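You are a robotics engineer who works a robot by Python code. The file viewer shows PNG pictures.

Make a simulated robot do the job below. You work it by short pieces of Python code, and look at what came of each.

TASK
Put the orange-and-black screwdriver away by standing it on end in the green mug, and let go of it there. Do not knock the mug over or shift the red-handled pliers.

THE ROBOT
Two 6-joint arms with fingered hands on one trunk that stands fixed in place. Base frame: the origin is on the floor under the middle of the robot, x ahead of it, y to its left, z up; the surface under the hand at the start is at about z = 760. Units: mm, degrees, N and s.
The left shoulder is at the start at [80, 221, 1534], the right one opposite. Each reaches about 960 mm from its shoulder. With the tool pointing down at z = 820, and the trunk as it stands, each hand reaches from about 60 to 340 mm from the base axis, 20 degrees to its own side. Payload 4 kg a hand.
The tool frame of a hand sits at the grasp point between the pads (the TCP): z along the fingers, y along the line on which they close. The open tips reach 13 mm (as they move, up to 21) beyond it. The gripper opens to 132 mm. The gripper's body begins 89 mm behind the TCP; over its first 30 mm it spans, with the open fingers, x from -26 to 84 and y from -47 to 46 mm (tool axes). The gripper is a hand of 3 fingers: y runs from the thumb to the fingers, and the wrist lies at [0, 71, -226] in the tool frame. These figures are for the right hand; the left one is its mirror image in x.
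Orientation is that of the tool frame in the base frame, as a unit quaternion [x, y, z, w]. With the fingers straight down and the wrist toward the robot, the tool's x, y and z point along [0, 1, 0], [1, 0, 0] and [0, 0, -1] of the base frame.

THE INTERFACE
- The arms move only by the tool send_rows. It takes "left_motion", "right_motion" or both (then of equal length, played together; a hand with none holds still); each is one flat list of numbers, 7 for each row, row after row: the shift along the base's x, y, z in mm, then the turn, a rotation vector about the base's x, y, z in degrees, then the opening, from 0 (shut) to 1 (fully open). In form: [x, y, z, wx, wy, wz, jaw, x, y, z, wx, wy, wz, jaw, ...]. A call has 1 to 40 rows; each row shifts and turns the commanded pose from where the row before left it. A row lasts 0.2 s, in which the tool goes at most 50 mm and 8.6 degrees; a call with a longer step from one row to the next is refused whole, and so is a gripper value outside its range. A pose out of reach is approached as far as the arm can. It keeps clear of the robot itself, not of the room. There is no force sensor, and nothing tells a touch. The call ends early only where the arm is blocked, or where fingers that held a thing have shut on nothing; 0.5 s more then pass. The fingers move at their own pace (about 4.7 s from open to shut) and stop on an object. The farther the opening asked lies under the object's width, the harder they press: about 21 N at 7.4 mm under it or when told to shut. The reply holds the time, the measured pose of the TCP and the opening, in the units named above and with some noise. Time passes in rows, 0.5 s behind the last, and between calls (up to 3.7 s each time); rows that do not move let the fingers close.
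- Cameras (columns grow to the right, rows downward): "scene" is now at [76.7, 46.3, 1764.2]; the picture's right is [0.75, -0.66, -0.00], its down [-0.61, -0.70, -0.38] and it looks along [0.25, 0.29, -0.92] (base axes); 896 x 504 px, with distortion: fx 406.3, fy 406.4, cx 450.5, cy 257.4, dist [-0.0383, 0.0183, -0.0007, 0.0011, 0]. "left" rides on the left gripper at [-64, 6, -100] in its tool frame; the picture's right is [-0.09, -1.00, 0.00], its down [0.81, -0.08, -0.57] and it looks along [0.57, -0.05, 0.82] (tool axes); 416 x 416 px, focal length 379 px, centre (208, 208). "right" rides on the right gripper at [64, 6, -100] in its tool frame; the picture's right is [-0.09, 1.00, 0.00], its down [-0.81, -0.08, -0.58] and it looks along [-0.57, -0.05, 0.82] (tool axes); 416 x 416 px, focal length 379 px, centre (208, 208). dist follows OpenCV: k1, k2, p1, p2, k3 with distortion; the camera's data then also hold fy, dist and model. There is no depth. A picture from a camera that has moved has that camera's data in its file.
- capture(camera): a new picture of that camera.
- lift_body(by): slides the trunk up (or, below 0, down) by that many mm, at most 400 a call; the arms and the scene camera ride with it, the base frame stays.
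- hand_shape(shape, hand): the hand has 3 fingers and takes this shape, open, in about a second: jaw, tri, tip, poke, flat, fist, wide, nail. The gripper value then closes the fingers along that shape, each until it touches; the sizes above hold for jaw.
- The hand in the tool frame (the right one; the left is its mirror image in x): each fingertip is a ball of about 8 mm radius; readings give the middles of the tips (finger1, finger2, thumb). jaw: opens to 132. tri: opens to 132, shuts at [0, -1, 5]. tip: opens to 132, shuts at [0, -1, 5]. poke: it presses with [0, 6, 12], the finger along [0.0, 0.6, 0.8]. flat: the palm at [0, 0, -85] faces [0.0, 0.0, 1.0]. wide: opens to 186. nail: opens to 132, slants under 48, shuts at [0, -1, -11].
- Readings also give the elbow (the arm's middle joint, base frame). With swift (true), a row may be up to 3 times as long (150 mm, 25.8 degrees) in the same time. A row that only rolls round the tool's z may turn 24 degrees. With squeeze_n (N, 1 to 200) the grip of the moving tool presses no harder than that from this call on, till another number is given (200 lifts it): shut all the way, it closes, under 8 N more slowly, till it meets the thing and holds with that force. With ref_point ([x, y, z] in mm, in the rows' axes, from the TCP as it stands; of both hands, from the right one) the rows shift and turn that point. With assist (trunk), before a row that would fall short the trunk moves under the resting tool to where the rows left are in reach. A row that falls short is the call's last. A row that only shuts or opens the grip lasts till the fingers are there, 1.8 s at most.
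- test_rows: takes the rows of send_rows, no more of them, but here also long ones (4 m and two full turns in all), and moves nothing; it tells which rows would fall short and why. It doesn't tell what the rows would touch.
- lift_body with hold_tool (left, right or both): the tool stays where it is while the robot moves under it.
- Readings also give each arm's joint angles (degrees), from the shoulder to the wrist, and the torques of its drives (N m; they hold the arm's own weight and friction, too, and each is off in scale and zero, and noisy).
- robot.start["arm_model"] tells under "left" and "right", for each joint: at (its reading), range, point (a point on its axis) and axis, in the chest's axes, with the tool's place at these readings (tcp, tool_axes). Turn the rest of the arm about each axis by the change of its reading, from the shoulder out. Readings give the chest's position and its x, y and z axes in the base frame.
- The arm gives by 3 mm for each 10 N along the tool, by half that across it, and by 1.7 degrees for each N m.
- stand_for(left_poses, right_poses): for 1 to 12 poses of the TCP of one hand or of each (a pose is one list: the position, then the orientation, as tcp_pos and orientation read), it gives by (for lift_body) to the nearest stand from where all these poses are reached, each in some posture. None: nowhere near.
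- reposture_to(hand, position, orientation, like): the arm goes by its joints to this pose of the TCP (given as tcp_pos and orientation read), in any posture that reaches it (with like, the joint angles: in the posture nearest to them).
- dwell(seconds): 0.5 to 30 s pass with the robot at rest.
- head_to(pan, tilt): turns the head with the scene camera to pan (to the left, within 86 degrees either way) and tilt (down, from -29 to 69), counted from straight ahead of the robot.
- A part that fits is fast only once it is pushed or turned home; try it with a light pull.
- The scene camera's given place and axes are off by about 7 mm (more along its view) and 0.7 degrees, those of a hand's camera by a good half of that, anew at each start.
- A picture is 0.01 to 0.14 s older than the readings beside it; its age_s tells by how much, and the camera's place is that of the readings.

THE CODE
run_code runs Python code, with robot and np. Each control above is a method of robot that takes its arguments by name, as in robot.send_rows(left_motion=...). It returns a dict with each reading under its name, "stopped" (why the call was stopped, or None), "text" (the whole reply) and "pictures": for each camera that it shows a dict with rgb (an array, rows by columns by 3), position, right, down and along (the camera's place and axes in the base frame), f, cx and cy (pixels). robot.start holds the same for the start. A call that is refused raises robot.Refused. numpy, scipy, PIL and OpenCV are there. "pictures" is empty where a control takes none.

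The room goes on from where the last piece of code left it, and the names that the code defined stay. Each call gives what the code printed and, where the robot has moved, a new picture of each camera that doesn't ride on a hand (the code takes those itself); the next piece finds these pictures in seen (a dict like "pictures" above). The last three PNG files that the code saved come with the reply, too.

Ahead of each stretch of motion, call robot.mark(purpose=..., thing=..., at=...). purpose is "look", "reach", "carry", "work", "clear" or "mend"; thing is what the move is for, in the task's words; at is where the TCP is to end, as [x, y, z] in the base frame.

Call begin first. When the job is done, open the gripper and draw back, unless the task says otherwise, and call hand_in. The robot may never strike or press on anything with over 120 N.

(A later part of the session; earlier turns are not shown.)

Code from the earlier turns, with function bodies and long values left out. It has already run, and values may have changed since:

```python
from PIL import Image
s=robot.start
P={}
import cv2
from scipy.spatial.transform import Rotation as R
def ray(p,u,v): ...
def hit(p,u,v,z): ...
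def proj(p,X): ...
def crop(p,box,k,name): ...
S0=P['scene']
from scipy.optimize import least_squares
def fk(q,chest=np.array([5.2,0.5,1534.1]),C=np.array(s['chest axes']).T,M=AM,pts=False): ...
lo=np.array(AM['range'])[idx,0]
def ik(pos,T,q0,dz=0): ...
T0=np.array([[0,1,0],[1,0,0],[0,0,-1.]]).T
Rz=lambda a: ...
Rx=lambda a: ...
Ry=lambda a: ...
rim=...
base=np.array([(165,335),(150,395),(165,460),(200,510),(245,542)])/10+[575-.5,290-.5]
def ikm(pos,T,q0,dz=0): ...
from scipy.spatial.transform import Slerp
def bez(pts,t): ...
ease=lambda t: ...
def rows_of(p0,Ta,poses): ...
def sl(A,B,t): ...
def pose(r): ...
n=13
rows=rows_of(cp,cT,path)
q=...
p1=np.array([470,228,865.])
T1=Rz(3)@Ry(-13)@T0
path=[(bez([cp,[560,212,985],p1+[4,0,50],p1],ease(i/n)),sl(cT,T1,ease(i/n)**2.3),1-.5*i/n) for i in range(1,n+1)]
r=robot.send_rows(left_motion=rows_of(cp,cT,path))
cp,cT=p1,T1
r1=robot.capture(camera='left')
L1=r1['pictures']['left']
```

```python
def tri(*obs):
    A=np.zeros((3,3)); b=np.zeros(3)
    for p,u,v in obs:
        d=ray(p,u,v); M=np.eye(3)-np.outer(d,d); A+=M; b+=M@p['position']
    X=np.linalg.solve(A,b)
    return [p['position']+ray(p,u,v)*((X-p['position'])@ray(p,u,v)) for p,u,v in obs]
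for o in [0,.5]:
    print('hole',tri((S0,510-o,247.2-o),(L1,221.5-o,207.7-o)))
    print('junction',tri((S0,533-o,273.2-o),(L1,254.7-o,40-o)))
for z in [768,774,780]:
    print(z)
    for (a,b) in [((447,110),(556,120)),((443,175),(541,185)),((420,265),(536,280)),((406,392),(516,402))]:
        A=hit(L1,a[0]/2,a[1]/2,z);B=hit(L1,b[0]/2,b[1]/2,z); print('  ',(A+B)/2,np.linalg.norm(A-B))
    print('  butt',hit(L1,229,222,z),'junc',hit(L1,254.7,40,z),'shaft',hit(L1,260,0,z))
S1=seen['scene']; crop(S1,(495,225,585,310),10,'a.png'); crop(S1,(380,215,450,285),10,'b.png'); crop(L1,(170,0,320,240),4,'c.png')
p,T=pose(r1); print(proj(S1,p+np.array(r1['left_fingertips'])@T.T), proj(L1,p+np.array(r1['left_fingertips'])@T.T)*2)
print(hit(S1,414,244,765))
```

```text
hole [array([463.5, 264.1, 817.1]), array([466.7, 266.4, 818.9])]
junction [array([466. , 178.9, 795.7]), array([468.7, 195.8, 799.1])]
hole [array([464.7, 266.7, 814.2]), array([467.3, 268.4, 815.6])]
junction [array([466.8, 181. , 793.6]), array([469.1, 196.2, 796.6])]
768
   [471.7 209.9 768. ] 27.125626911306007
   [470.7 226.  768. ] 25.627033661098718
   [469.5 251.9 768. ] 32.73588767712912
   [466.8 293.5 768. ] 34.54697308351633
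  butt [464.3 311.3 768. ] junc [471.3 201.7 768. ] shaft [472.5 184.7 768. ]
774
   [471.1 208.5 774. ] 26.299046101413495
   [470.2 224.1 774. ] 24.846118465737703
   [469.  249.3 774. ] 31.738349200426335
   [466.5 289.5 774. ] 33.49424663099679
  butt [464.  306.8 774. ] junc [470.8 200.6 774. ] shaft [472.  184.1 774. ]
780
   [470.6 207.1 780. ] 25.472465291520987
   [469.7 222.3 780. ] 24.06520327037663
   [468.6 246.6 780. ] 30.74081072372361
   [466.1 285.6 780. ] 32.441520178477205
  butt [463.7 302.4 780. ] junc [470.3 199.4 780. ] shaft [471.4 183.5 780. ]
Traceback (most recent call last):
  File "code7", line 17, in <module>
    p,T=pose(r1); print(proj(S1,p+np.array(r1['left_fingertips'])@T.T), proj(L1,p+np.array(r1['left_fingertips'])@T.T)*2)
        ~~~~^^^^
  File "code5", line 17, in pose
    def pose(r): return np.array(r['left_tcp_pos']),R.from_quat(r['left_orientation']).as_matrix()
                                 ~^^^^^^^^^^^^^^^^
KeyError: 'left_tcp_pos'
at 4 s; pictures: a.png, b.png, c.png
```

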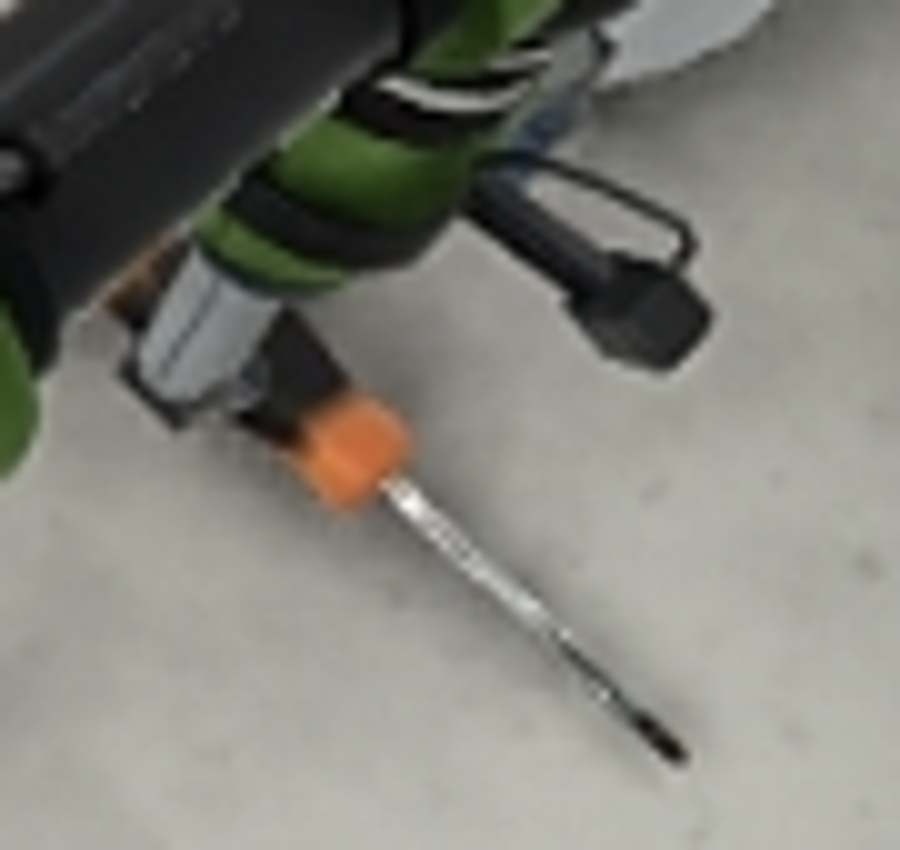

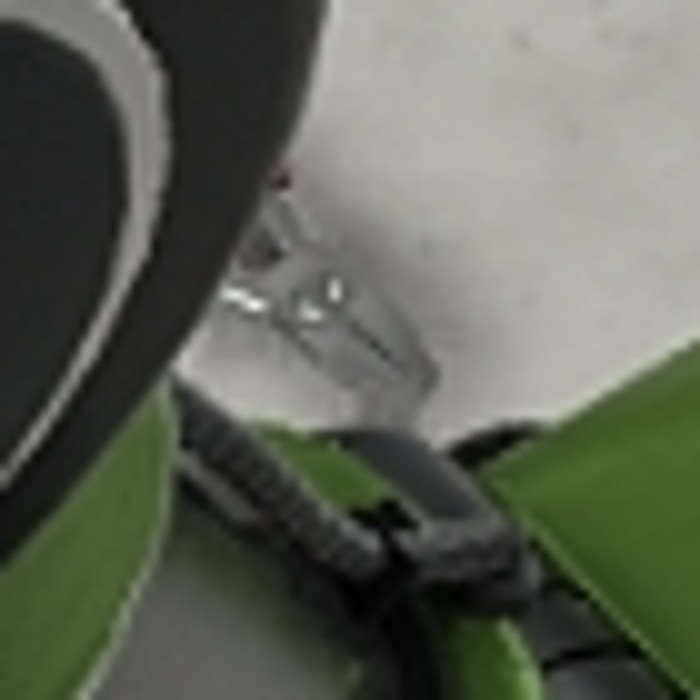

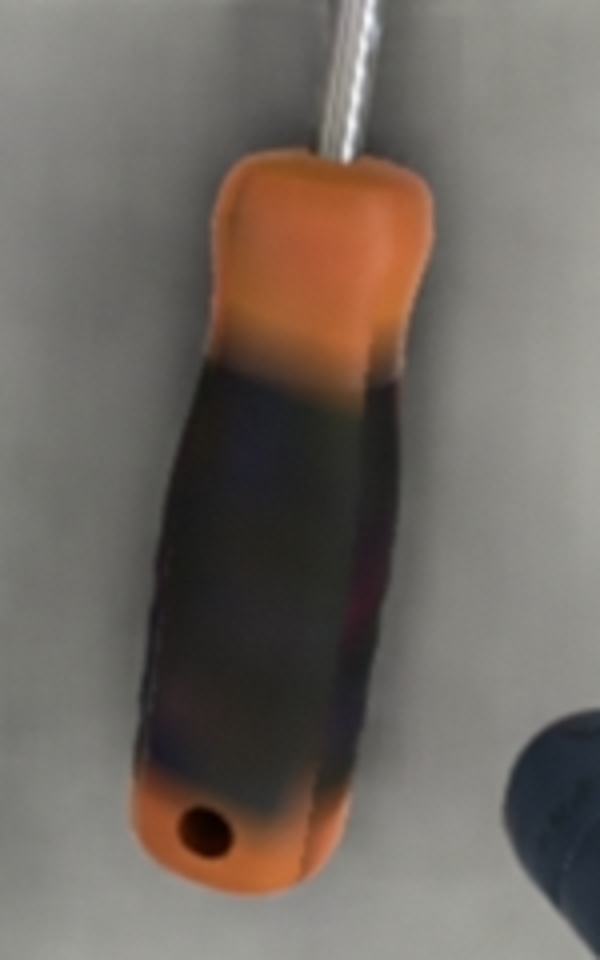

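```python
from PIL import ImageDraw
def over(p,box,k,pts,name,rad=None):
    im=Image.fromarray(p['rgb']).crop(box); im=im.resize((im.width*k,im.height*k),Image.BICUBIC); d=ImageDraw.Draw(im)
    pts=np.atleast_2d(pts)
    for X,(u,v) in zip(pts,proj(p,pts)):
        x,y=(u-box[0]+.5)*k,(v-box[1]+.5)*k
        d.ellipse([x-2,y-2,x+2,y+2],fill='red')
        if rad:
            dd=X-p['position']; dd/=np.linalg.norm(dd); a=np.cross(dd,[0,0,1.]); a/=np.linalg.norm(a); b=np.cross(dd,a)
            th=np.linspace(0,2*np.pi,40); C=proj(p,X+rad*(np.outer(np.cos(th),a)+np.outer(np.sin(th),b)))
            d.line([tuple(c) for c in (C-box[:2]+.5)*k],fill='yellow')
    im.save(name)
def tips(r,h):
    return np.array(r[h+'_tcp_pos'])+np.array(r[h+'_fingertips'])@R.from_quat(r[h+'_orientation']).as_matrix().T
over(S0,(705,280,785,340),10,tips(s,'right'),'a.png',8)
over(S0,(580,125,680,200),10,np.r_[tips(s,'left'),[P['left']['position']]],'b.png',8)
over(L1,(0,0,416,416),2,tips(r,'left'),'c.png',8)
print(hit(S1,414,244,765))
```

```text
[295.4 453.3 765. ]
at 4 s; pictures: a.png, b.png, c.png
```

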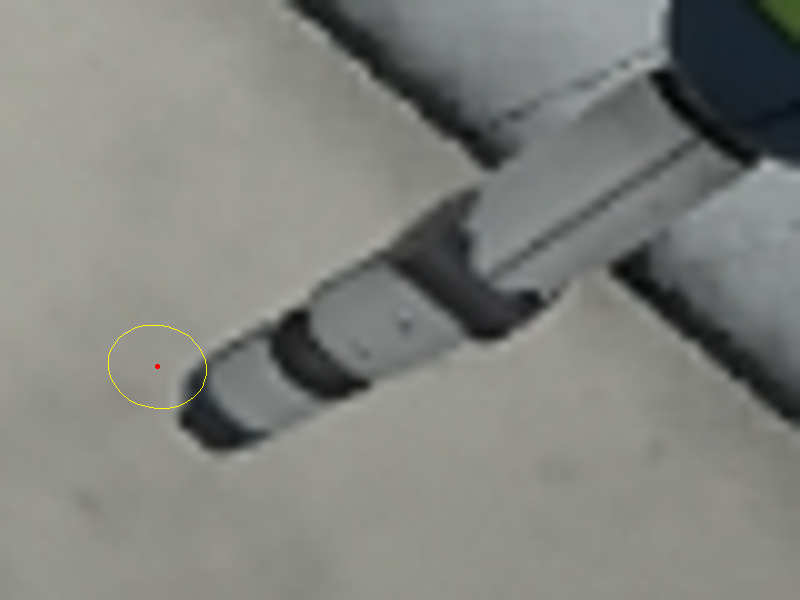

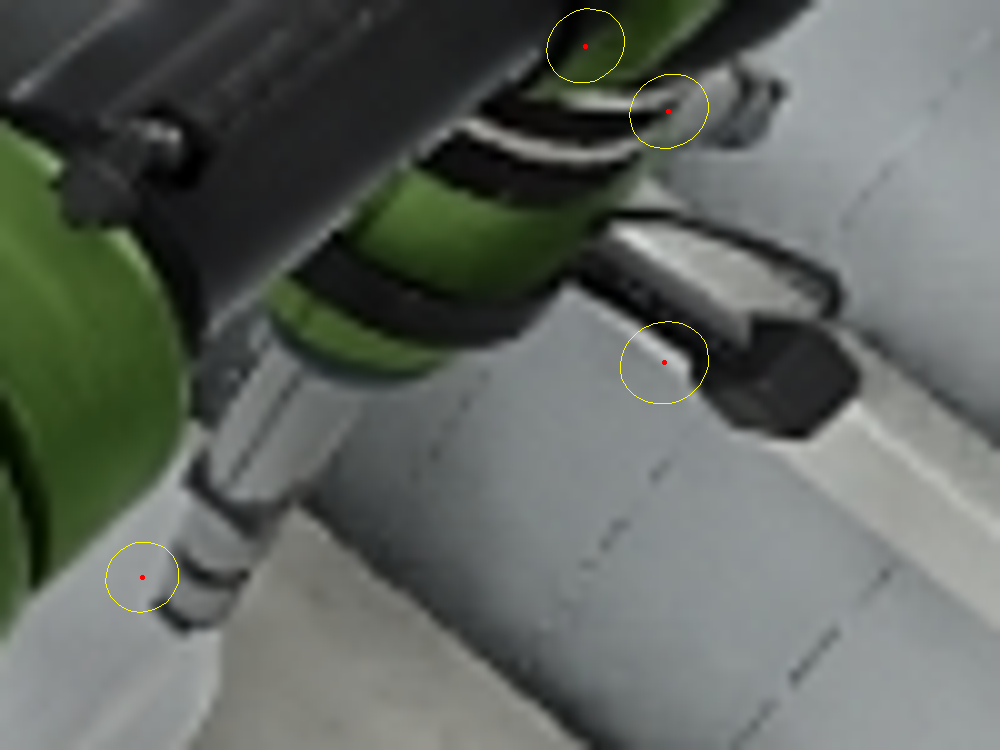

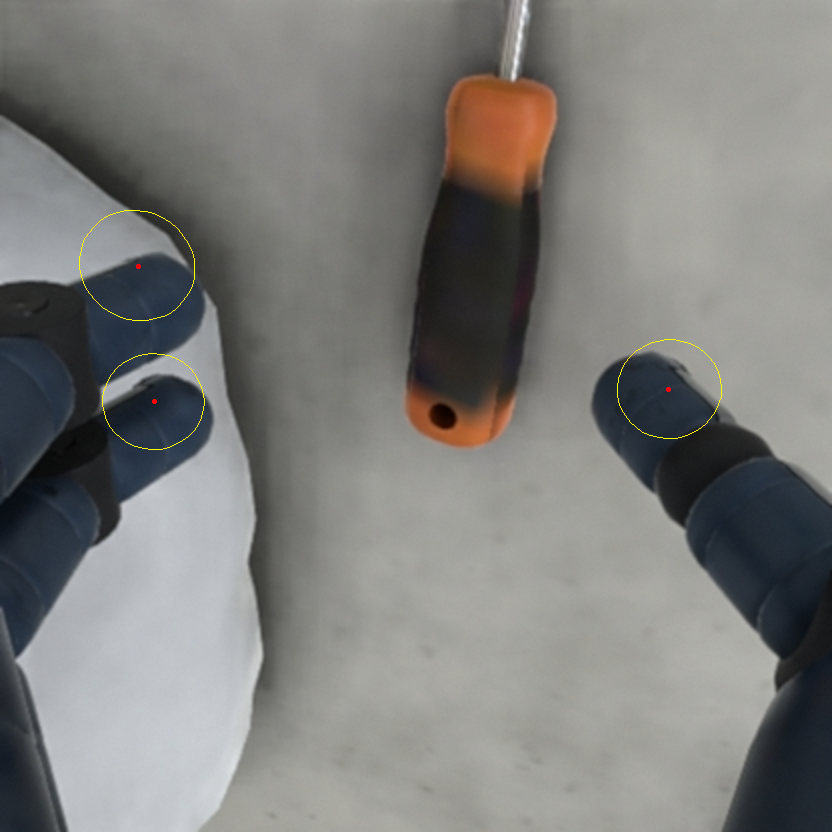

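```python
p2=np.array([468.8,252,802.]); T2=Rz(3)@Ry(-3)@T0
n=6
path=[(bez([cp,p2+[0,-2,28],p2],ease(i/n)),sl(cT,T2,ease(i/n)),.5-.08*i/n) for i in range(1,n+1)]
rows=rows_of(cp,cT,path); t=robot.test_rows(left_motion=rows)['text']; print(t)
if t.startswith('every'):
    robot.mark(purpose="reach",thing="orange-and-black screwdriver",at=[468.8,252,777])
    rA=r
    r=robot.send_rows(left_motion=rows); print(r['stopped'],pose(r)[0],r['left_orientation'],r['left_width'],r['left_fingertips'],r['left_joint torques']); cp,cT=p2,T2
    L2=robot.capture(camera='left')['pictures']['left']; crop(L2,(0,0,416,416),2,'left.png'); rB=r
```

```text
rows 6 max step 17.051317644043273 2.4074074074074083
every row is in reach
left fingertips at the last pose, as now bent (base frame): [[509.0, 242.0, 800.0], [508.0, 266.0, 800.0], [425.0, 250.0, 797.0]]
None [468.  251.6 802.4] [0.688, 0.725, 0.021, 0.02] 54.7 [[-11.8, 37.0, 5.1], [11.9, 35.4, 4.7], [-0.5, -36.0, 3.9]] [-0.07, 12.5, 0.34, 5.94, 0.15, -0.53, -0.09]
at 6 s; pictures: scene, left.png
```

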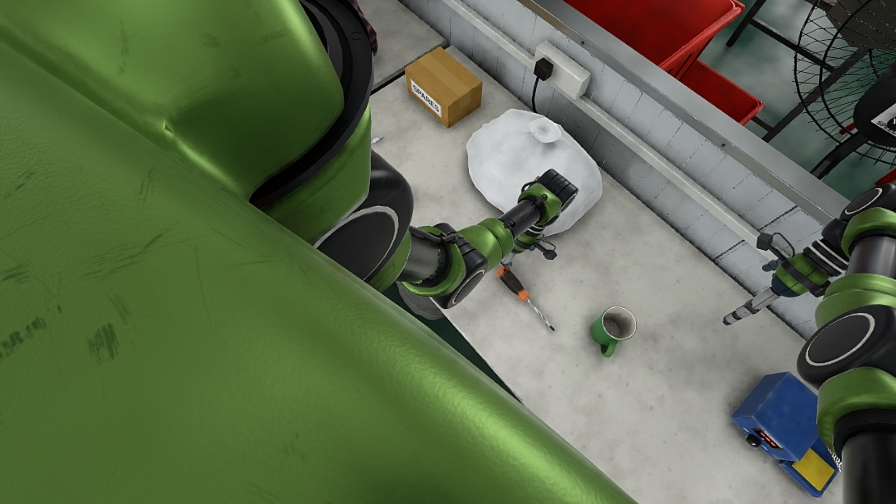

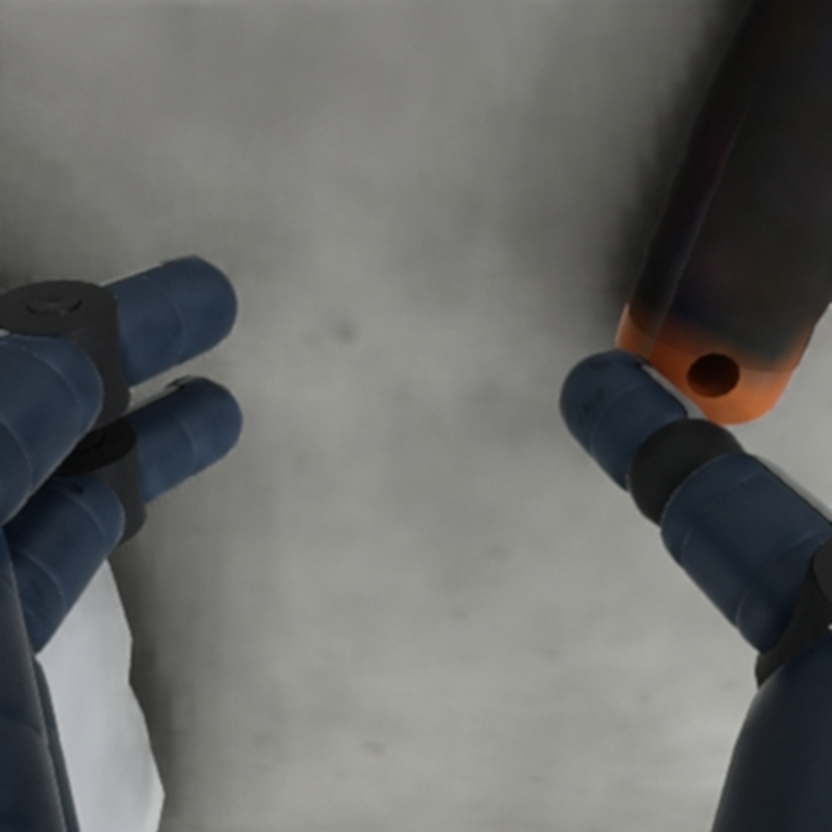

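```python
S2=seen['scene']
S3=robot.capture(camera='scene')['pictures']['scene']; c=robot.capture(camera='left'); L3=c['pictures']['left']; print(c['text'])
print(np.abs(L3['rgb'].astype(int)-L2['rgb']).mean(), np.abs(L3['rgb'].astype(int)-L2['rgb']).max())
crop(S3,(480,250,570,340),10,'a.png')
def enh(p):
    g=cv2.cvtColor(p['rgb'],cv2.COLOR_RGB2GRAY).astype(np.float32); return cv2.GaussianBlur(g,(0,0),1.)
def ortho(p,z,x0=380,x1=560,y0=190,y1=420,k=3):
    xs=np.arange(x1,x0,-1/k); ys=np.arange(y0,y1,1/k); X,Y=np.meshgrid(xs,ys)
    uv=proj(p,np.c_[X.ravel(),Y.ravel(),np.full(X.size,z)]).astype(np.float32)
    o=cv2.remap(enh(p),uv[:,0].reshape(X.shape),uv[:,1].reshape(X.shape),cv2.INTER_LINEAR)
    return o-cv2.GaussianBlur(o,(0,0),4*k)
Image.fromarray(np.clip(128+10*np.c_[ortho(L1,760),ortho(L3,760)],0,255).astype(np.uint8)).save('b.png')
for z in range(745,800,3):
    a=ortho(L1,z,420,490,340,440); b=ortho(L3,z,420,490,340,440)
    m=cv2.matchTemplate(a,b[9:-9,9:-9],cv2.TM_CCOEFF_NORMED); _,mx,_,loc=cv2.minMaxLoc(m)
    print(z,round(float(m[9,9]),2),round(mx,2),(np.array(loc)-9)/3)
crop(L3,(0,0,416,416),2,'c.png')
```

```text
taken
2.504799987672584 8
745 0.56 0.77 [-1.  -2.3]
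748 0.68 0.79 [-0.7 -1.7]
751 0.79 0.82 [-0.3 -0.7]
754 0.85 0.85 [0. 0.]
757 0.81 0.85 [0.3 1. ]
760 0.69 0.85 [0.7 2. ]
763 0.52 0.84 [1. 3.]
766 0.35 0.81 [1.3 3. ]
769 0.2 0.68 [1.3 3. ]
772 0.09 0.5 [1.7 3. ]
775 0.02 0.28 [1.3 3. ]
778 -0.04 0.01 [3. 3.]
781 -0.02 0.01 [-1. -3.]
784 0.02 0.06 [ 2.3 -3. ]
787 0.04 0.07 [ 3. -3.]
790 0.06 0.08 [ 3.  -1.7]
793 0.06 0.08 [3.  0.3]
796 0.05 0.08 [3. 2.]
799 0.03 0.08 [3. 3.]
at 6 s; pictures: a.png, b.png, c.png
```

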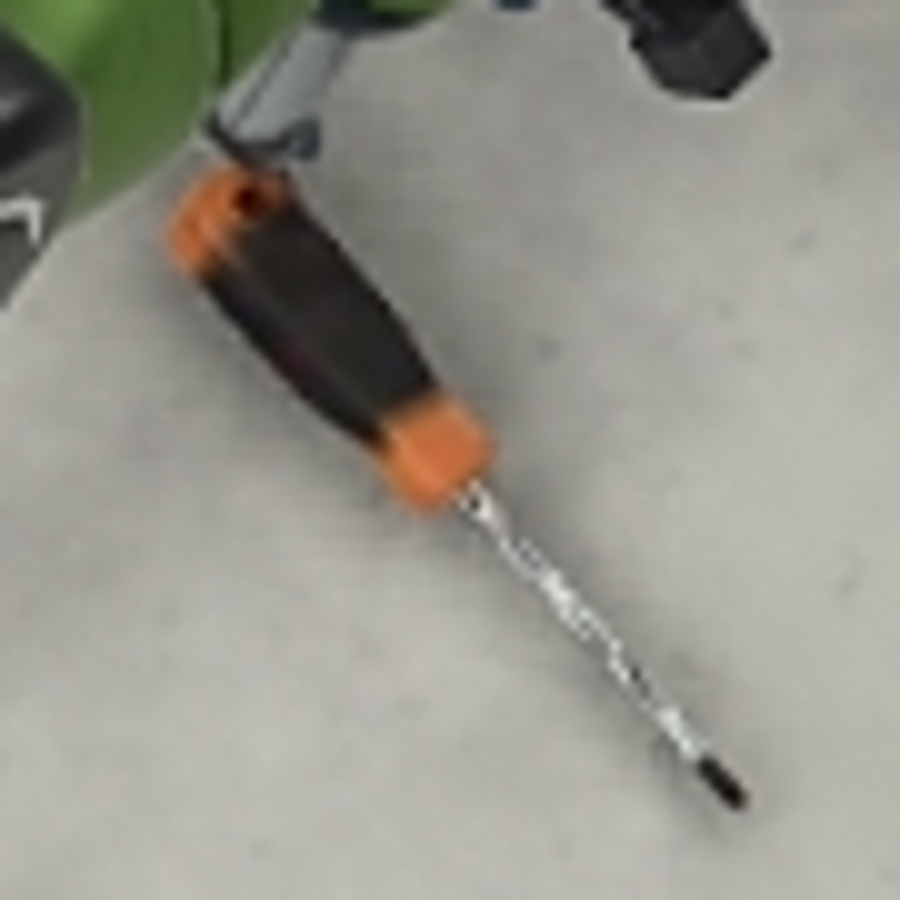

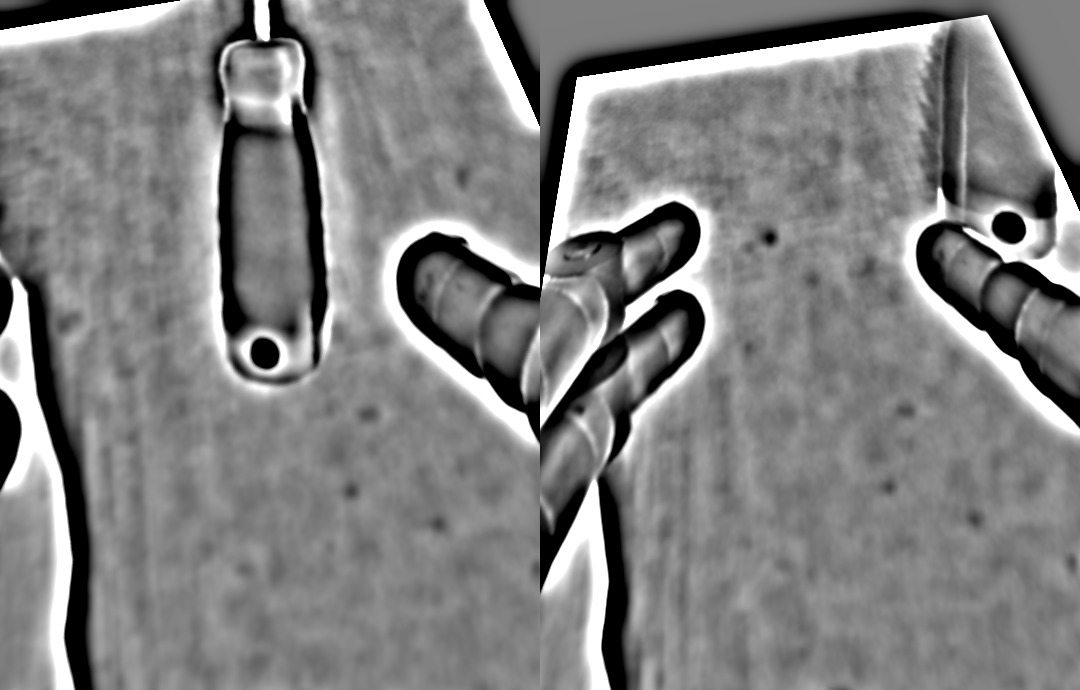

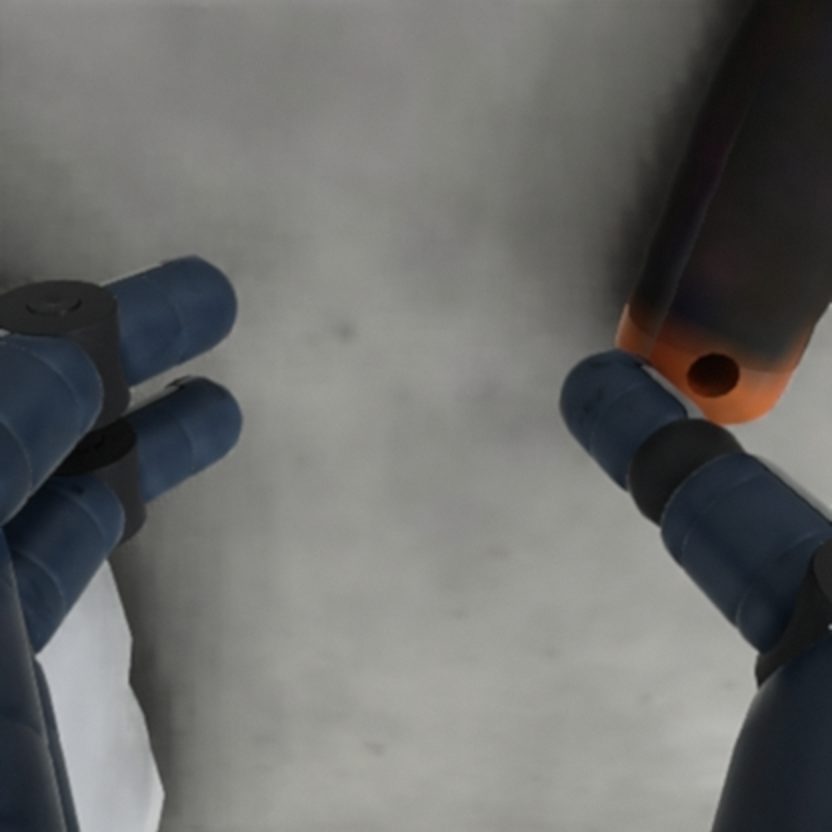

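```python
def corr(p,x):
    B=np.c_[p['right'],p['down'],p['along']]; B2=B@R.from_rotvec(np.radians(x[3:6])).as_matrix()
    q=dict(p); q['position']=p['position']+B@x[:3]; q['right'],q['down'],q['along']=B2.T; return q
def o2px(p,c,rr): return proj(p,[560-c/3,190+rr/3,760])[0]
spots=[((369,413),(906-540,410)),((351,491),(888-540,487)),((438,524),(975-540,519))]
spots=[(o2px(L1,*a),o2px(L3,*b)) for a,b in spots]
h=.5
def res(x):
    a,b,zt,zh=x[:6],x[6:12],x[12],x[13]; o=[]
    s0,s3,l1,l3=corr(S0,a),corr(S3,a),corr(L1,b),corr(L3,b)
    o+=list(a/[4,4,6,.45,.45,.45])+list(b/[2.3,2.3,3,.25,.25,.25])+[(zt-760)/4,(zh-zt-25)/5]
    o+=list((proj(s0,tips(s,'right')[2])[0]-[705+22.2-h,280+40.5-h])/1.)
    o+=list((proj(s0,tips(s,'left')[2])[0]-[580+19.5-h,125+59.5-h])/1.)
    for A,B in spots: o+=list((hit(l1,*A,zt)-hit(l3,*B,zt))[:2]/1.5)
    o+=list((hit(s0,510-h,247.2-h,zh)-hit(l1,221.5-h,207.7-h,zh))[:2]/1.2)
    o+=list((hit(s3,504.7-h,269.9-h,zh)-hit(l3,356.5-h,187.5-h,zh))[:2]/1.2)
    o+=list((hit(s3,534.7-h,284.7-h,zt)-hit(s3,534.7-h,284.7-h,zt))[:2])
    # fingertip mid line in the hand camera
    u=proj(l1,tips(rA,'left')); obs=np.array([[152,305],[166,420],[642,401]])/2-h
    d=u-obs; o+=list((d[0]/4+d[1]/4+d[2]/2)/4)
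    return np.array(o)
f=least_squares(res,np.r_[np.zeros(12),758,783]); np.set_printoptions(precision=2); print(f.x,'\n',f.fun); CA,CB,zt,zh=f.x[:6],f.x[6:12],f.x[12],f.x[13]
print(np.sqrt(np.diag(np.linalg.inv(f.jac.T@f.jac))))
np.set_printoptions(precision=1)
s0,s3,l1,l3=corr(S0,CA),corr(S3,CA),corr(L1,CB),corr(L3,CB); za=(zt+zh)/2
print('old hole',hit(l1,221,207.2,zh),'junc',hit(s0,532.5,272.7,za),hit(l1,254.2,39.5,za),'tip',hit(s0,563,300.7,za))
H=hit(l3,356,187,zh); J=hit(s3,526.3,298.3,za); Tp=hit(s3,554,330,za)
print('new hole',H,'junc',J,'tip',Tp,'yaw',np.degrees(np.arctan2(Tp[0]-H[0],H[1]-Tp[1])),np.linalg.norm((Tp-H)[:2]))
for (a,b) in [((447,110),(556,120)),((443,175),(541,185)),((420,265),(536,280)),((406,392),(516,402))]:
    A=hit(l1,a[0]/2-h,a[1]/2-h,za);B=hit(l1,b[0]/2-h,b[1]/2-h,za); print('  ',(A+B)/2,np.linalg.norm(A-B))
for z in [840,850,860]:
    X=np.array([hit(s0,u,v,z) for u,v in rim]); g=least_squares(lambda c:np.linalg.norm(X[:,:2]-c[:2],axis=1)-c[2],[500,-40,40]); print(z,g.x)
X=np.array([hit(s0,u,v,zt+2) for u,v in base]); g=least_squares(lambda c:np.linalg.norm(X[:,:2]-c[:2],axis=1)-39.5,[500,-40]); print(g.x,g.fun)
print(tips(rB,'left'))
```

```text
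[ -1.92  -1.44  -0.07   0.14  -0.58  -0.25   0.81  -2.38  -1.95   0.15  -0.02  -0.03 757.33 784.81] 
 [-0.48 -0.36 -0.01  0.32 -1.3  -0.56  0.35 -1.03 -0.65  0.59 -0.1  -0.12 -0.67  0.5   0.17 -0.44  0.43  0.28 -0.33  0.22 -0.35  0.35 -0.25  0.55
  0.6  -0.24 -0.25 -0.08  0.    0.    0.33 -0.32]
[3.58 3.53 3.97 0.2  0.22 0.24 1.16 1.12 2.54 0.23 0.23 0.25 2.54 2.75]
old hole [469.7 286.1 784.8] junc [470.  196.4 771.1] [471.1 197.3 771.1] tip [474.9  92.1 771.1]
new hole [415.5 248.7 784.8] junc [408.5 157.6 771.1] tip [403.   54.8 771.1] yaw -3.688429801662951 194.29977559164846
   [471.5 205.4 771.1] 26.70423184512542
   [470.6 221.2 771.1] 25.22342641473795
   [469.4 246.7 771.1] 32.20887747484182
   [466.8 287.4 771.1] 33.97284340307846
840 [506.9 -31.6  39.9]
850 [502.2 -30.7  39.5]
860 [497.5 -29.8  39. ]
[503.8 -30.3] [-0.6  0.3  0.4  0.2 -0.6]
[[505.8 241.8 799.5]
 [502.9 265.3 799.8]
 [432.4 249.2 796.4]]
at 6 s; pictures: none, as the robot has not moved
```

```python
p3=np.array([411.5,211,775.5]); T3=Rz(-2.5)@Ry(-3)@T0
n=10
path=[(bez([cp,cp+[-8,-8,34],[408,212,838],p3+[0,0,32],p3],ease(i/n)),sl(cT,T3,ease(min(1,i/6))),.42) for i in range(1,n+1)]
for p,T,j in path: print(p,'thumb',p+T@[0,-36,4])
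rows=rows_of(cp,cT,path); t=robot.test_rows(left_motion=rows)['text']; print(t)
if t.startswith('every'):
    robot.mark(purpose="reach",thing="orange-and-black screwdriver",at=p3.tolist())
    r=robot.send_rows(left_motion=rows); print(r['stopped'],pose(r)[0],r['left_orientation'],r['left_width'],r['left_fingertips'],r['left_joint torques']); cp,cT=p3,T3
    L4=robot.capture(camera='left')['pictures']['left']; crop(L4,(0,0,416,416),2,'left.png'); rC=r
```

```text
[467.7 251.  805.7] thumb [432.  249.4 799.8]
[463.  247.4 814.1] thumb [427.3 246.4 808.2]
[453.1 240.4 822.5] thumb [417.3 240.2 816.6]
[439.4 231.2 826.5] thumb [403.7 231.9 820.6]
[426.1 222.2 823.7] thumb [390.4 223.5 817.8]
[416.9 215.7 814.5] thumb [381.2 217.2 808.6]
[412.6 212.3 801.5] thumb [376.9 213.9 795.7]
[411.5 211.2 788.6] thumb [375.8 212.7 782.7]
[411.5 211.  779.1] thumb [375.8 212.6 773.2]
[411.5 211.  775.5] thumb [375.8 212.6 769.6]
rows 10 max step 16.971790822883293 1.3240740740740726
every row is in reach
left fingertips at the last pose, as now bent (base frame): [[445.0, 197.0, 774.0], [446.0, 221.0, 773.0], [374.0, 213.0, 771.0]]
None [410.6 210.4 776.7] [0.722, 0.692, 0.019, 0.02] 55.4 [[-11.8, 37.0, 5.1], [11.9, 35.4, 4.7], [-0.5, -36.0, 3.9]] [-0.36, 9.68, 0.09, 5.87, 0.25, -0.5, -0.09]
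at 8 s; pictures: scene, left.png
```

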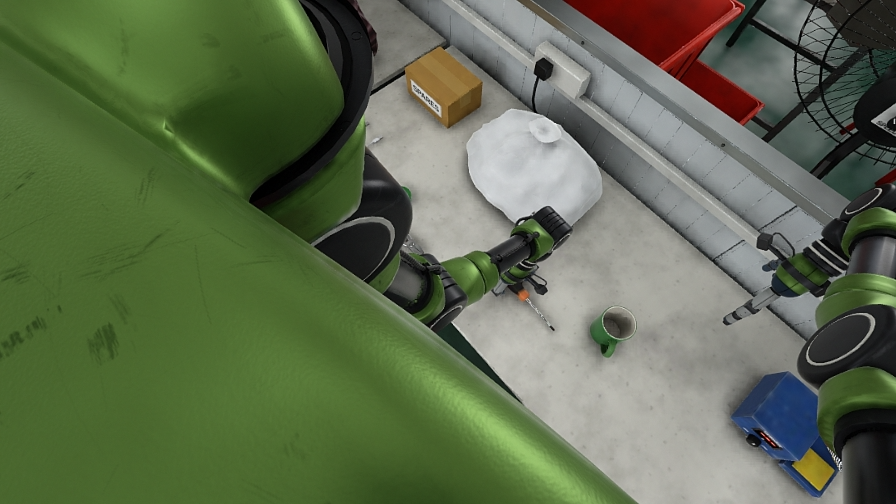

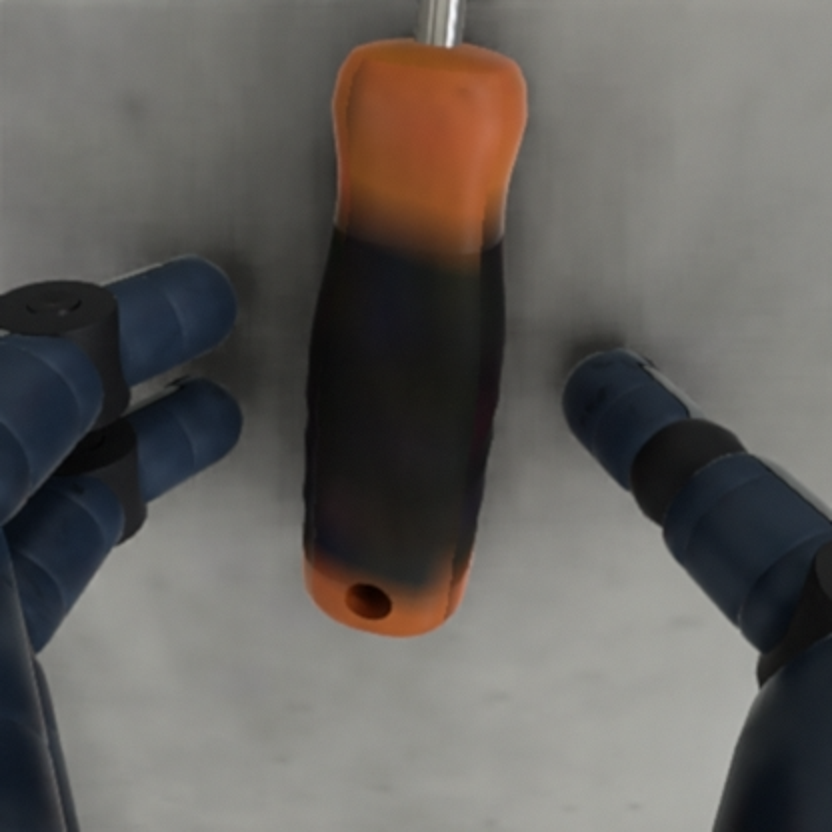

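```python
l4=corr(L4,CB)
print('hole',tri((l3,356,187),(l4,184,300)))
for z in [766,771,776]:
    print(z,np.linalg.norm(hit(l4,166,50,z)-hit(l4,263,55,z)),np.linalg.norm(hit(l1,223,54.5,z)-hit(l1,277.5,59.5,z)), np.linalg.norm(hit(l4,184,300,z+12)-hit(l4,219,22,z+8)),np.linalg.norm(hit(l1,221,207.2,z+12)-hit(l1,254.2,39.5,z+8)))
print(tips(rC,'left'))
for z in range(750,768,2):
    a=ortho(l3,z,410,460,315,385); b=ortho(l4,z,410,460,315,385)
    m=cv2.matchTemplate(a,b[9:-9,9:-9],cv2.TM_CCOEFF_NORMED); _,mx,_,loc=cv2.minMaxLoc(m)
    print(z,round(float(m[9,9]),2),round(mx,2),(np.array(loc)-9)/3)
```

```text
hole [array([415.2, 249.1, 784.2]), array([414.3, 249.9, 785.1])]
766 27.270204273314103 27.402395411834416 98.47266339318121 94.16249954486892
771 26.056034311134688 26.71395330004783 93.54156838820712 91.63003989309051
776 24.84186434895522 26.02551118826125 88.61095092989724 89.09771500199699
[[447.3 197.  773.7]
 [446.7 220.8 774. ]
 [374.9 211.4 770.8]]
750 0.39 0.82 [ 0.7 -3. ]
752 0.58 0.84 [ 0.  -2.3]
754 0.7 0.84 [-1.  -1.3]
756 0.68 0.85 [-1.7 -0.3]
758 0.51 0.85 [-2.7  0.7]
760 0.06 0.21 [-3.   1.7]
762 0.05 0.13 [-3. -3.]
764 0.06 0.12 [-3.  -1.7]
766 0.08 0.1 [-3.  -0.3]
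at 8 s; pictures: none, as the robot has not moved
```

```python
robot.mark(purpose="reach",thing="orange-and-black screwdriver",at=p3.tolist())
r=robot.send_rows(left_motion=[0,0,0,0,0,0,0],squeeze_n=21); print(r['stopped'],pose(r)[0],r['left_orientation'],r['left_width'],r['left_fingertips'],r['left_joint torques'])
L5=robot.capture(camera='left')['pictures']['left']; crop(L5,(0,0,416,416),2,'left.png'); rD=r
S5=robot.capture(camera='scene')['pictures']['scene']; crop(S5,(480,250,660,380),6,'a.png')
```

```text
None [409.5 210.3 777.2] [0.722, 0.692, 0.019, 0.02] 28.7 [[-11.8, 21.8, 4.8], [12.0, 21.9, 5.2], [0.3, -22.5, 2.6]] [0.3, 9.67, -0.01, 5.85, 0.12, -0.52, -0.11]
at 10 s; pictures: scene, left.png, a.png
```

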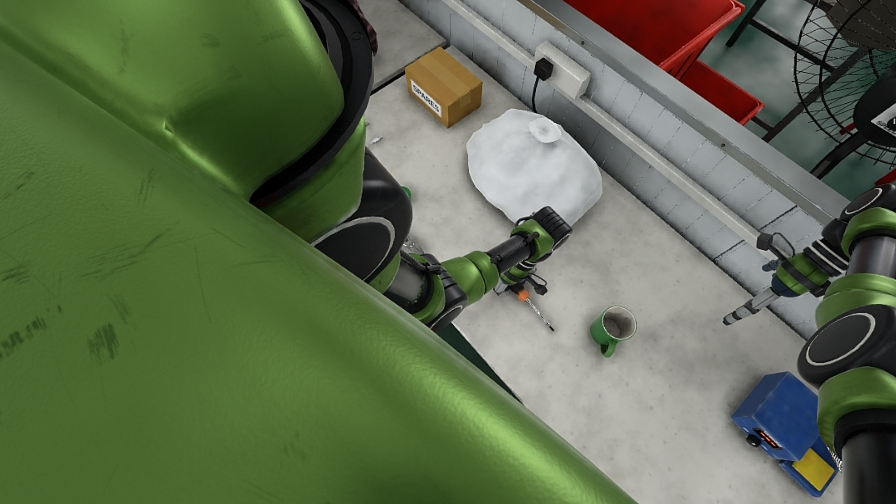

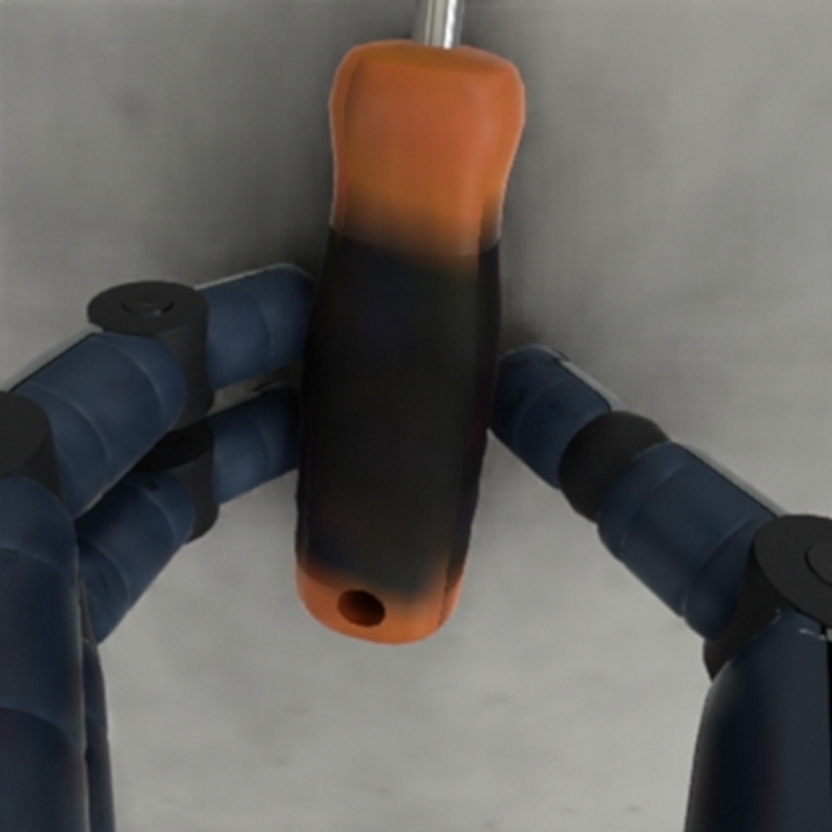

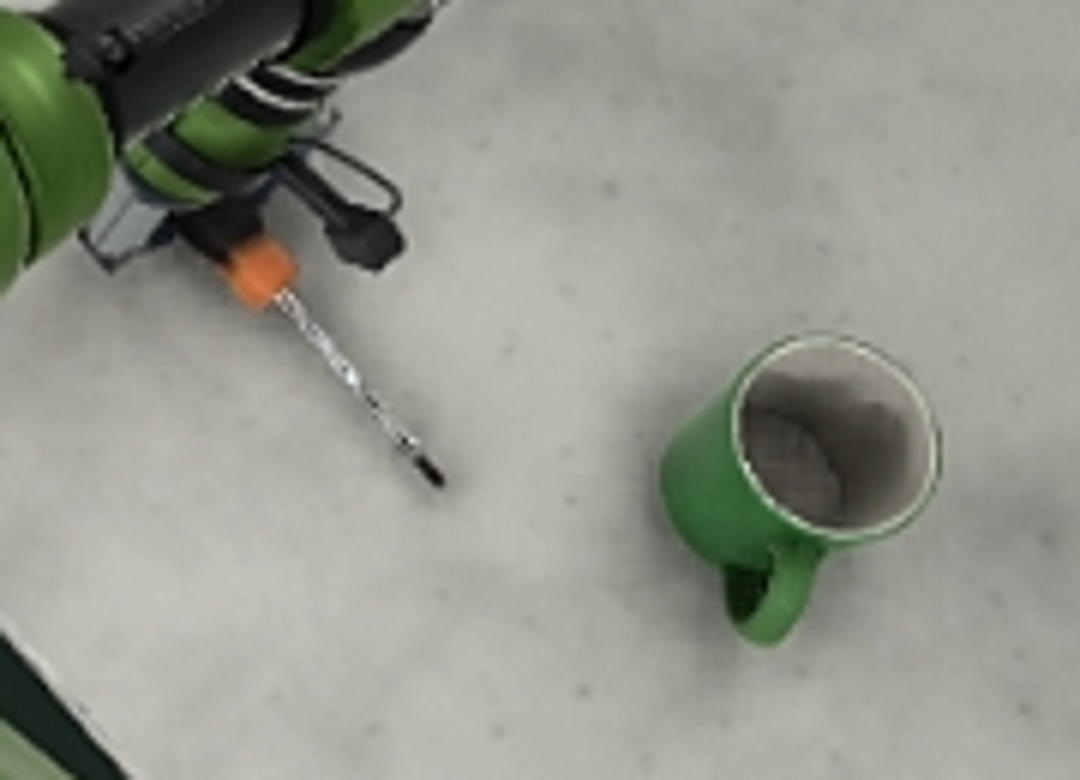

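```python
s5=corr(S5,CA); pD,TD=pose(rD)
tipw=hit(s5,480+442/6-.5,250+486/6-.5,770.5); tipT=TD.T@(tipw-pD); print('tip in tool',tipT)
fl=np.array([(300,285),(350,290),(400,320),(435,370),(448,430),(445,470)])/10+[575-.5,290-.5]
for z in [760,765,770,775]:
    X=np.array([hit(s0,u,v,z) for u,v in fl]); print(z,np.linalg.norm(X[:,:2]-[502.5,-30.6],axis=1))
X=np.array([hit(s0,u,v,759) for u,v in base]); print(np.linalg.norm(X[:,:2]-[502.5,-30.6],axis=1))
MC=np.array([502.5,-30.6,0]); th=np.linspace(0,2*np.pi,48); ring=lambda R_,z:MC+np.c_[R_*np.cos(th),R_*np.sin(th),z+0*th]
over(s5,(580,295,650,365),14,np.r_[ring(39.5,850),ring(38.5,758),ring(35.5,850)],'a.png')
yaw=-22; lean=26
hv=np.array([np.cos(np.radians(yaw)),np.sin(np.radians(yaw)),0]); T4=Rz(yaw-90)@Rx(90-lean)@T0
tipT=np.array([-156,0,6.])
p4=MC+8*hv+[0,0,878]-T4@tipT; print(p4)
n=26
def prof(t,a=.25):
    v=1/(1-a)
    return v*t*t/(2*a) if t<a else (1-v*(1-t)**2/(2*a) if t>1-a else v*(t-a/2))
path=[]
for i in range(1,n+1):
    t=i/n; path.append((bez([cp,cp+[0,0,110],[470,110,1010],p4+[-25,20,25],p4],ease(t)),sl(cT,T4,prof(min(1,max(0,(t-.08)/.9)))),0))
q=rD['left_joint angles']
for p,T,j in path:
    q,e=ikm(p,T,q); tp=p+T@tipT; print(p,'tip',tp,round(np.linalg.norm((tp-MC)[:2])),q,round(e,1))
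rows=rows_of(cp,cT,path); print(robot.test_rows(left_motion=rows)['text'])
```

```text
tip in tool [-155.3   -2.7    6.6]
760 [32.7 34.7 35.4 35.1 34.6 35.1]
765 [31.4 32.7 33.1 32.8 32.7 33.8]
770 [30.2 30.9 30.8 30.5 30.9 32.5]
775 [29.1 29.  28.6 28.2 29.2 31.3]
[38.7 39.  38.7 38.2 37.4]
[ 568.3  -57.2 1020.8]
[411.5 211.  777.4] tip [405.   55.1 771.4] 130 [  -1.8    7.6    0.    60.8   -0.4 -105.4   -0.6] 0.0
[411.6 210.8 782.9] tip [405.1  55.  776.9] 130 [  -1.8    7.1    0.    62.5   -0.4 -106.6   -0.6] 0.0
[412.  210.2 791.8] tip [404.4  54.4 785.3] 130 [  -2.1    6.2    0.    65.3   -0.6 -108.2   -0.7] 0.0
[412.9 208.6 803.8] tip [401.9  53.1 795.6] 131 [  -2.9    4.9    0.    69.2   -1.5 -110.1   -1.1] 0.0
[414.6 205.5 818.5] tip [397.8  50.7 807.2] 133 [  -4.2    3.3    0.    74.    -3.  -111.8   -1.8] 0.0
[417.5 200.5 835.6] tip [392.7  47.2 819.8] 135 [  -6.3    1.6    0.    79.1   -5.2 -113.4   -2.7] 0.0
[421.7 193.1 854.6] tip [386.9  42.5 832.6] 137 [  -9.1   -0.1    0.    84.4   -8.  -114.5   -4. ] 0.0
[427.3 182.9 874.9] tip [381.   36.9 844.9] 139 [ -12.5   -1.7    0.    89.4  -11.5 -115.    -5.6] 0.3
[434.5 170.  895.9] tip [376.8  30.3 856.8] 140 [ -16.4   -2.8    0.    93.8  -15.5 -115.    -7.4] 1.2
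[443.2 154.3 916.9] tip [375.3  22.4 868.3] 138 [ -20.5   -3.4    0.    97.3  -19.5 -115.    -9.1] 1.3
[453.2 136.1 937.3] tip [376.5  13.3 879. ] 133 [ -24.6   -3.2    0.    99.9  -23.7 -115.   -10.9] 0.3
[464.3 115.9 956.5] tip [380.2   3.3 888.4] 127 [ -28.6   -2.7    0.   101.4  -28.  -114.4  -12.8] 0.0
[476.2  94.3 973.9] tip [386.4  -7.  896.1] 119 [ -32.4   -1.7    0.   102.1  -32.3 -113.1  -14.9] 0.0
[488.5  72.1 989. ] tip [394.6 -17.1 901.8] 109 [ -35.8   -0.6    0.   102.   -36.5 -111.2  -17. ] 0.0
[ 500.7   50.  1001.7] tip [404.5 -26.4 905.3] 98 [ -38.7    0.5    0.   101.3  -40.7 -108.5  -19.1] 0.0
[ 512.6   28.8 1011.6] tip [415.8 -34.2 906.5] 87 [ -41.1    1.5    0.   100.1  -44.6 -105.   -21. ] 0.0
[ 523.7    9.3 1019. ] tip [428.2 -40.  905.8] 75 [ -43.     2.1    0.    98.6  -48.3 -100.7  -22.8] 0.0
[ 533.8   -7.9 1023.9] tip [441.3 -43.4 903.2] 63 [-44.4   2.5   0.   97.  -51.8 -95.8 -24.2] 0.0
[ 542.7  -22.4 1026.6] tip [454.8 -44.2 899.3] 50 [-45.2   2.4   0.   95.5 -55.3 -90.3 -25.4] 0.0
[ 550.1  -34.1 1027.5] tip [468.6 -42.6 894.6] 36 [-45.6   1.9   0.   94.1 -58.7 -84.4 -26.2] 0.0
[ 556.2  -42.9 1027. ] tip [481.2 -40.3 890.1] 23 [-45.5   1.5   0.   92.7 -61.7 -78.9 -26.6] 0.0
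[ 560.8  -49.2 1025.7] tip [492. -38. 886.] 13 [-45.2   1.1   0.   91.5 -64.3 -74.3 -26.6] 0.0
[ 564.3  -53.2 1024. ] tip [500.4 -35.8 882.7] 6 [-44.9   0.8   0.   90.5 -66.4 -70.7 -26.4] 0.0
[ 566.6  -55.6 1022.4] tip [506.2 -34.2 880.1] 5 [-44.5   0.6   0.   89.8 -67.8 -68.2 -26.1] 0.0
[ 567.9  -56.8 1021.3] tip [509.3 -33.5 878.5] 7 [-44.3   0.5   0.   89.3 -68.6 -66.9 -25.9] 0.0
[ 568.3  -57.2 1020.8] tip [509.9 -33.6 878. ] 8 [-44.3   0.6   0.   89.1 -68.7 -66.7 -25.8] 0.0
rows 26 max step 30.15313815796425 6.833026846147952
every row is in reach
left fingertips at the last pose, as now bent (base frame): [[558.0, -76.0, 1009.0], [567.0, -81.0, 1031.0], [577.0, -38.0, 1021.0]]
at 10 s; pictures: scene, a.png
```

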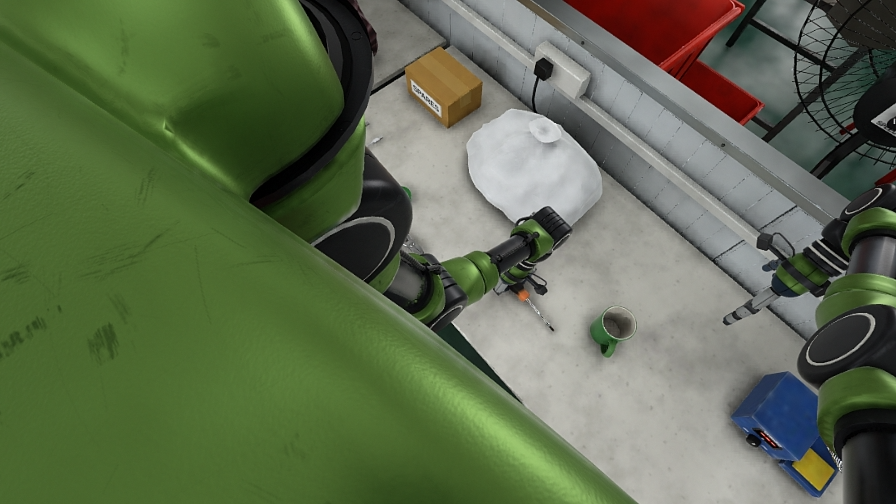

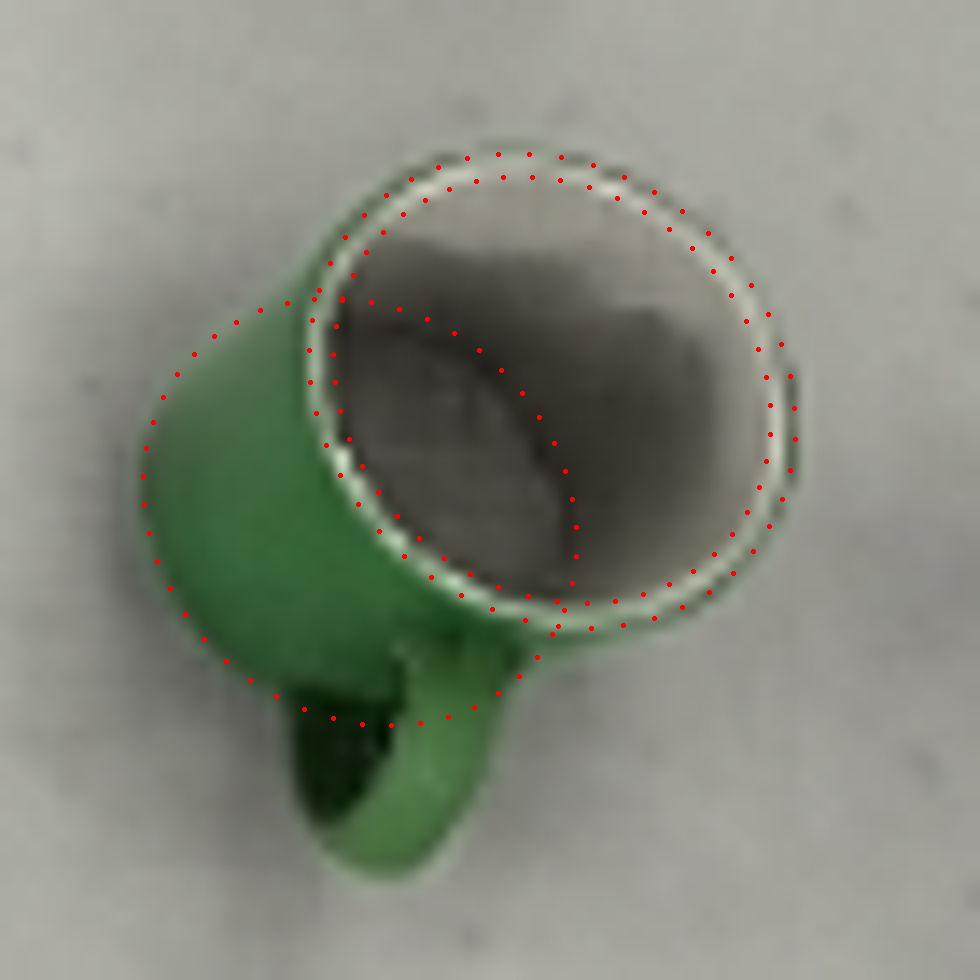

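```python
tipT=np.array([-155.5,-1.5,6.5])
p4=MC+8*hv+[0,0,878]-T4@tipT
n=24; path=[]
for i in range(1,n+1):
    t=i/n; path.append((bez([cp,cp+[0,0,95],[470,110,1000],p4+[-25,20,25],p4],ease(t)),sl(cT,T4,prof(min(1,max(0,(t-.05)/.93)))),0))
q=rD['left_joint angles']; Q=[]
for p,T,j in path:
    q,e=ikm(p,T,q); Q.append(q)
tp=np.array([p+T@tipT for p,T,j in path]); d=np.linalg.norm((tp-MC)[:,:2],axis=1)
print(np.min(Q,0),tp[:4,2],tp[d<95,2].min())
rows=rows_of(cp,cT,path); t=robot.test_rows(left_motion=rows)['text']; print(t)
if t.startswith('every') and tp[d<95,2].min()>875:
    robot.mark(purpose="carry",thing="orange-and-black screwdriver",at=p4.tolist())
    r=robot.send_rows(left_motion=rows); print(r['stopped'],p4,pose(r)[0],r['left_orientation'],r['left_width'],r['left_fingertips'],r['left_joint torques'],r['chest position']); cp,cT=p4,T4
    L6=robot.capture(camera='left')['pictures']['left']; crop(L6,(0,0,416,416),2,'left.png'); rE=r
    S6=robot.capture(camera='scene')['pictures']['scene']; pE,TE=pose(r)
    over(corr(S6,CA),(560,230,740,380),6,np.r_[ring(39.5,850)[::3],[pE+TE@tipT],[pE+TE@[52,0,6]]],'a.png')
```

```text
[ -45.8   -4.4    0.    60.8  -68.8 -111.9  -26.5] [770.9 776.1 783.4 792.7] 878.0
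rows 24 max step 33.15714763195036 7.16365717741316
every row is in reach
left fingertips at the last pose, as now bent (base frame): [[557.0, -77.0, 1009.0], [566.0, -82.0, 1030.0], [576.0, -39.0, 1020.0]]
None [ 567.1  -58.3 1020.6] [ 566.   -58.6 1020.3] [0.834, -0.163, 0.517, 0.101] 28.6 [[-11.8, 21.8, 4.8], [12.0, 21.9, 5.2], [0.3, -22.5, 2.6]] [0.49, 9.87, -0.19, 8.09, -0.86, 0.22, 0.16] [3.6, 0.1, 1533.8]
at 15 s; pictures: scene, left.png, a.png
```

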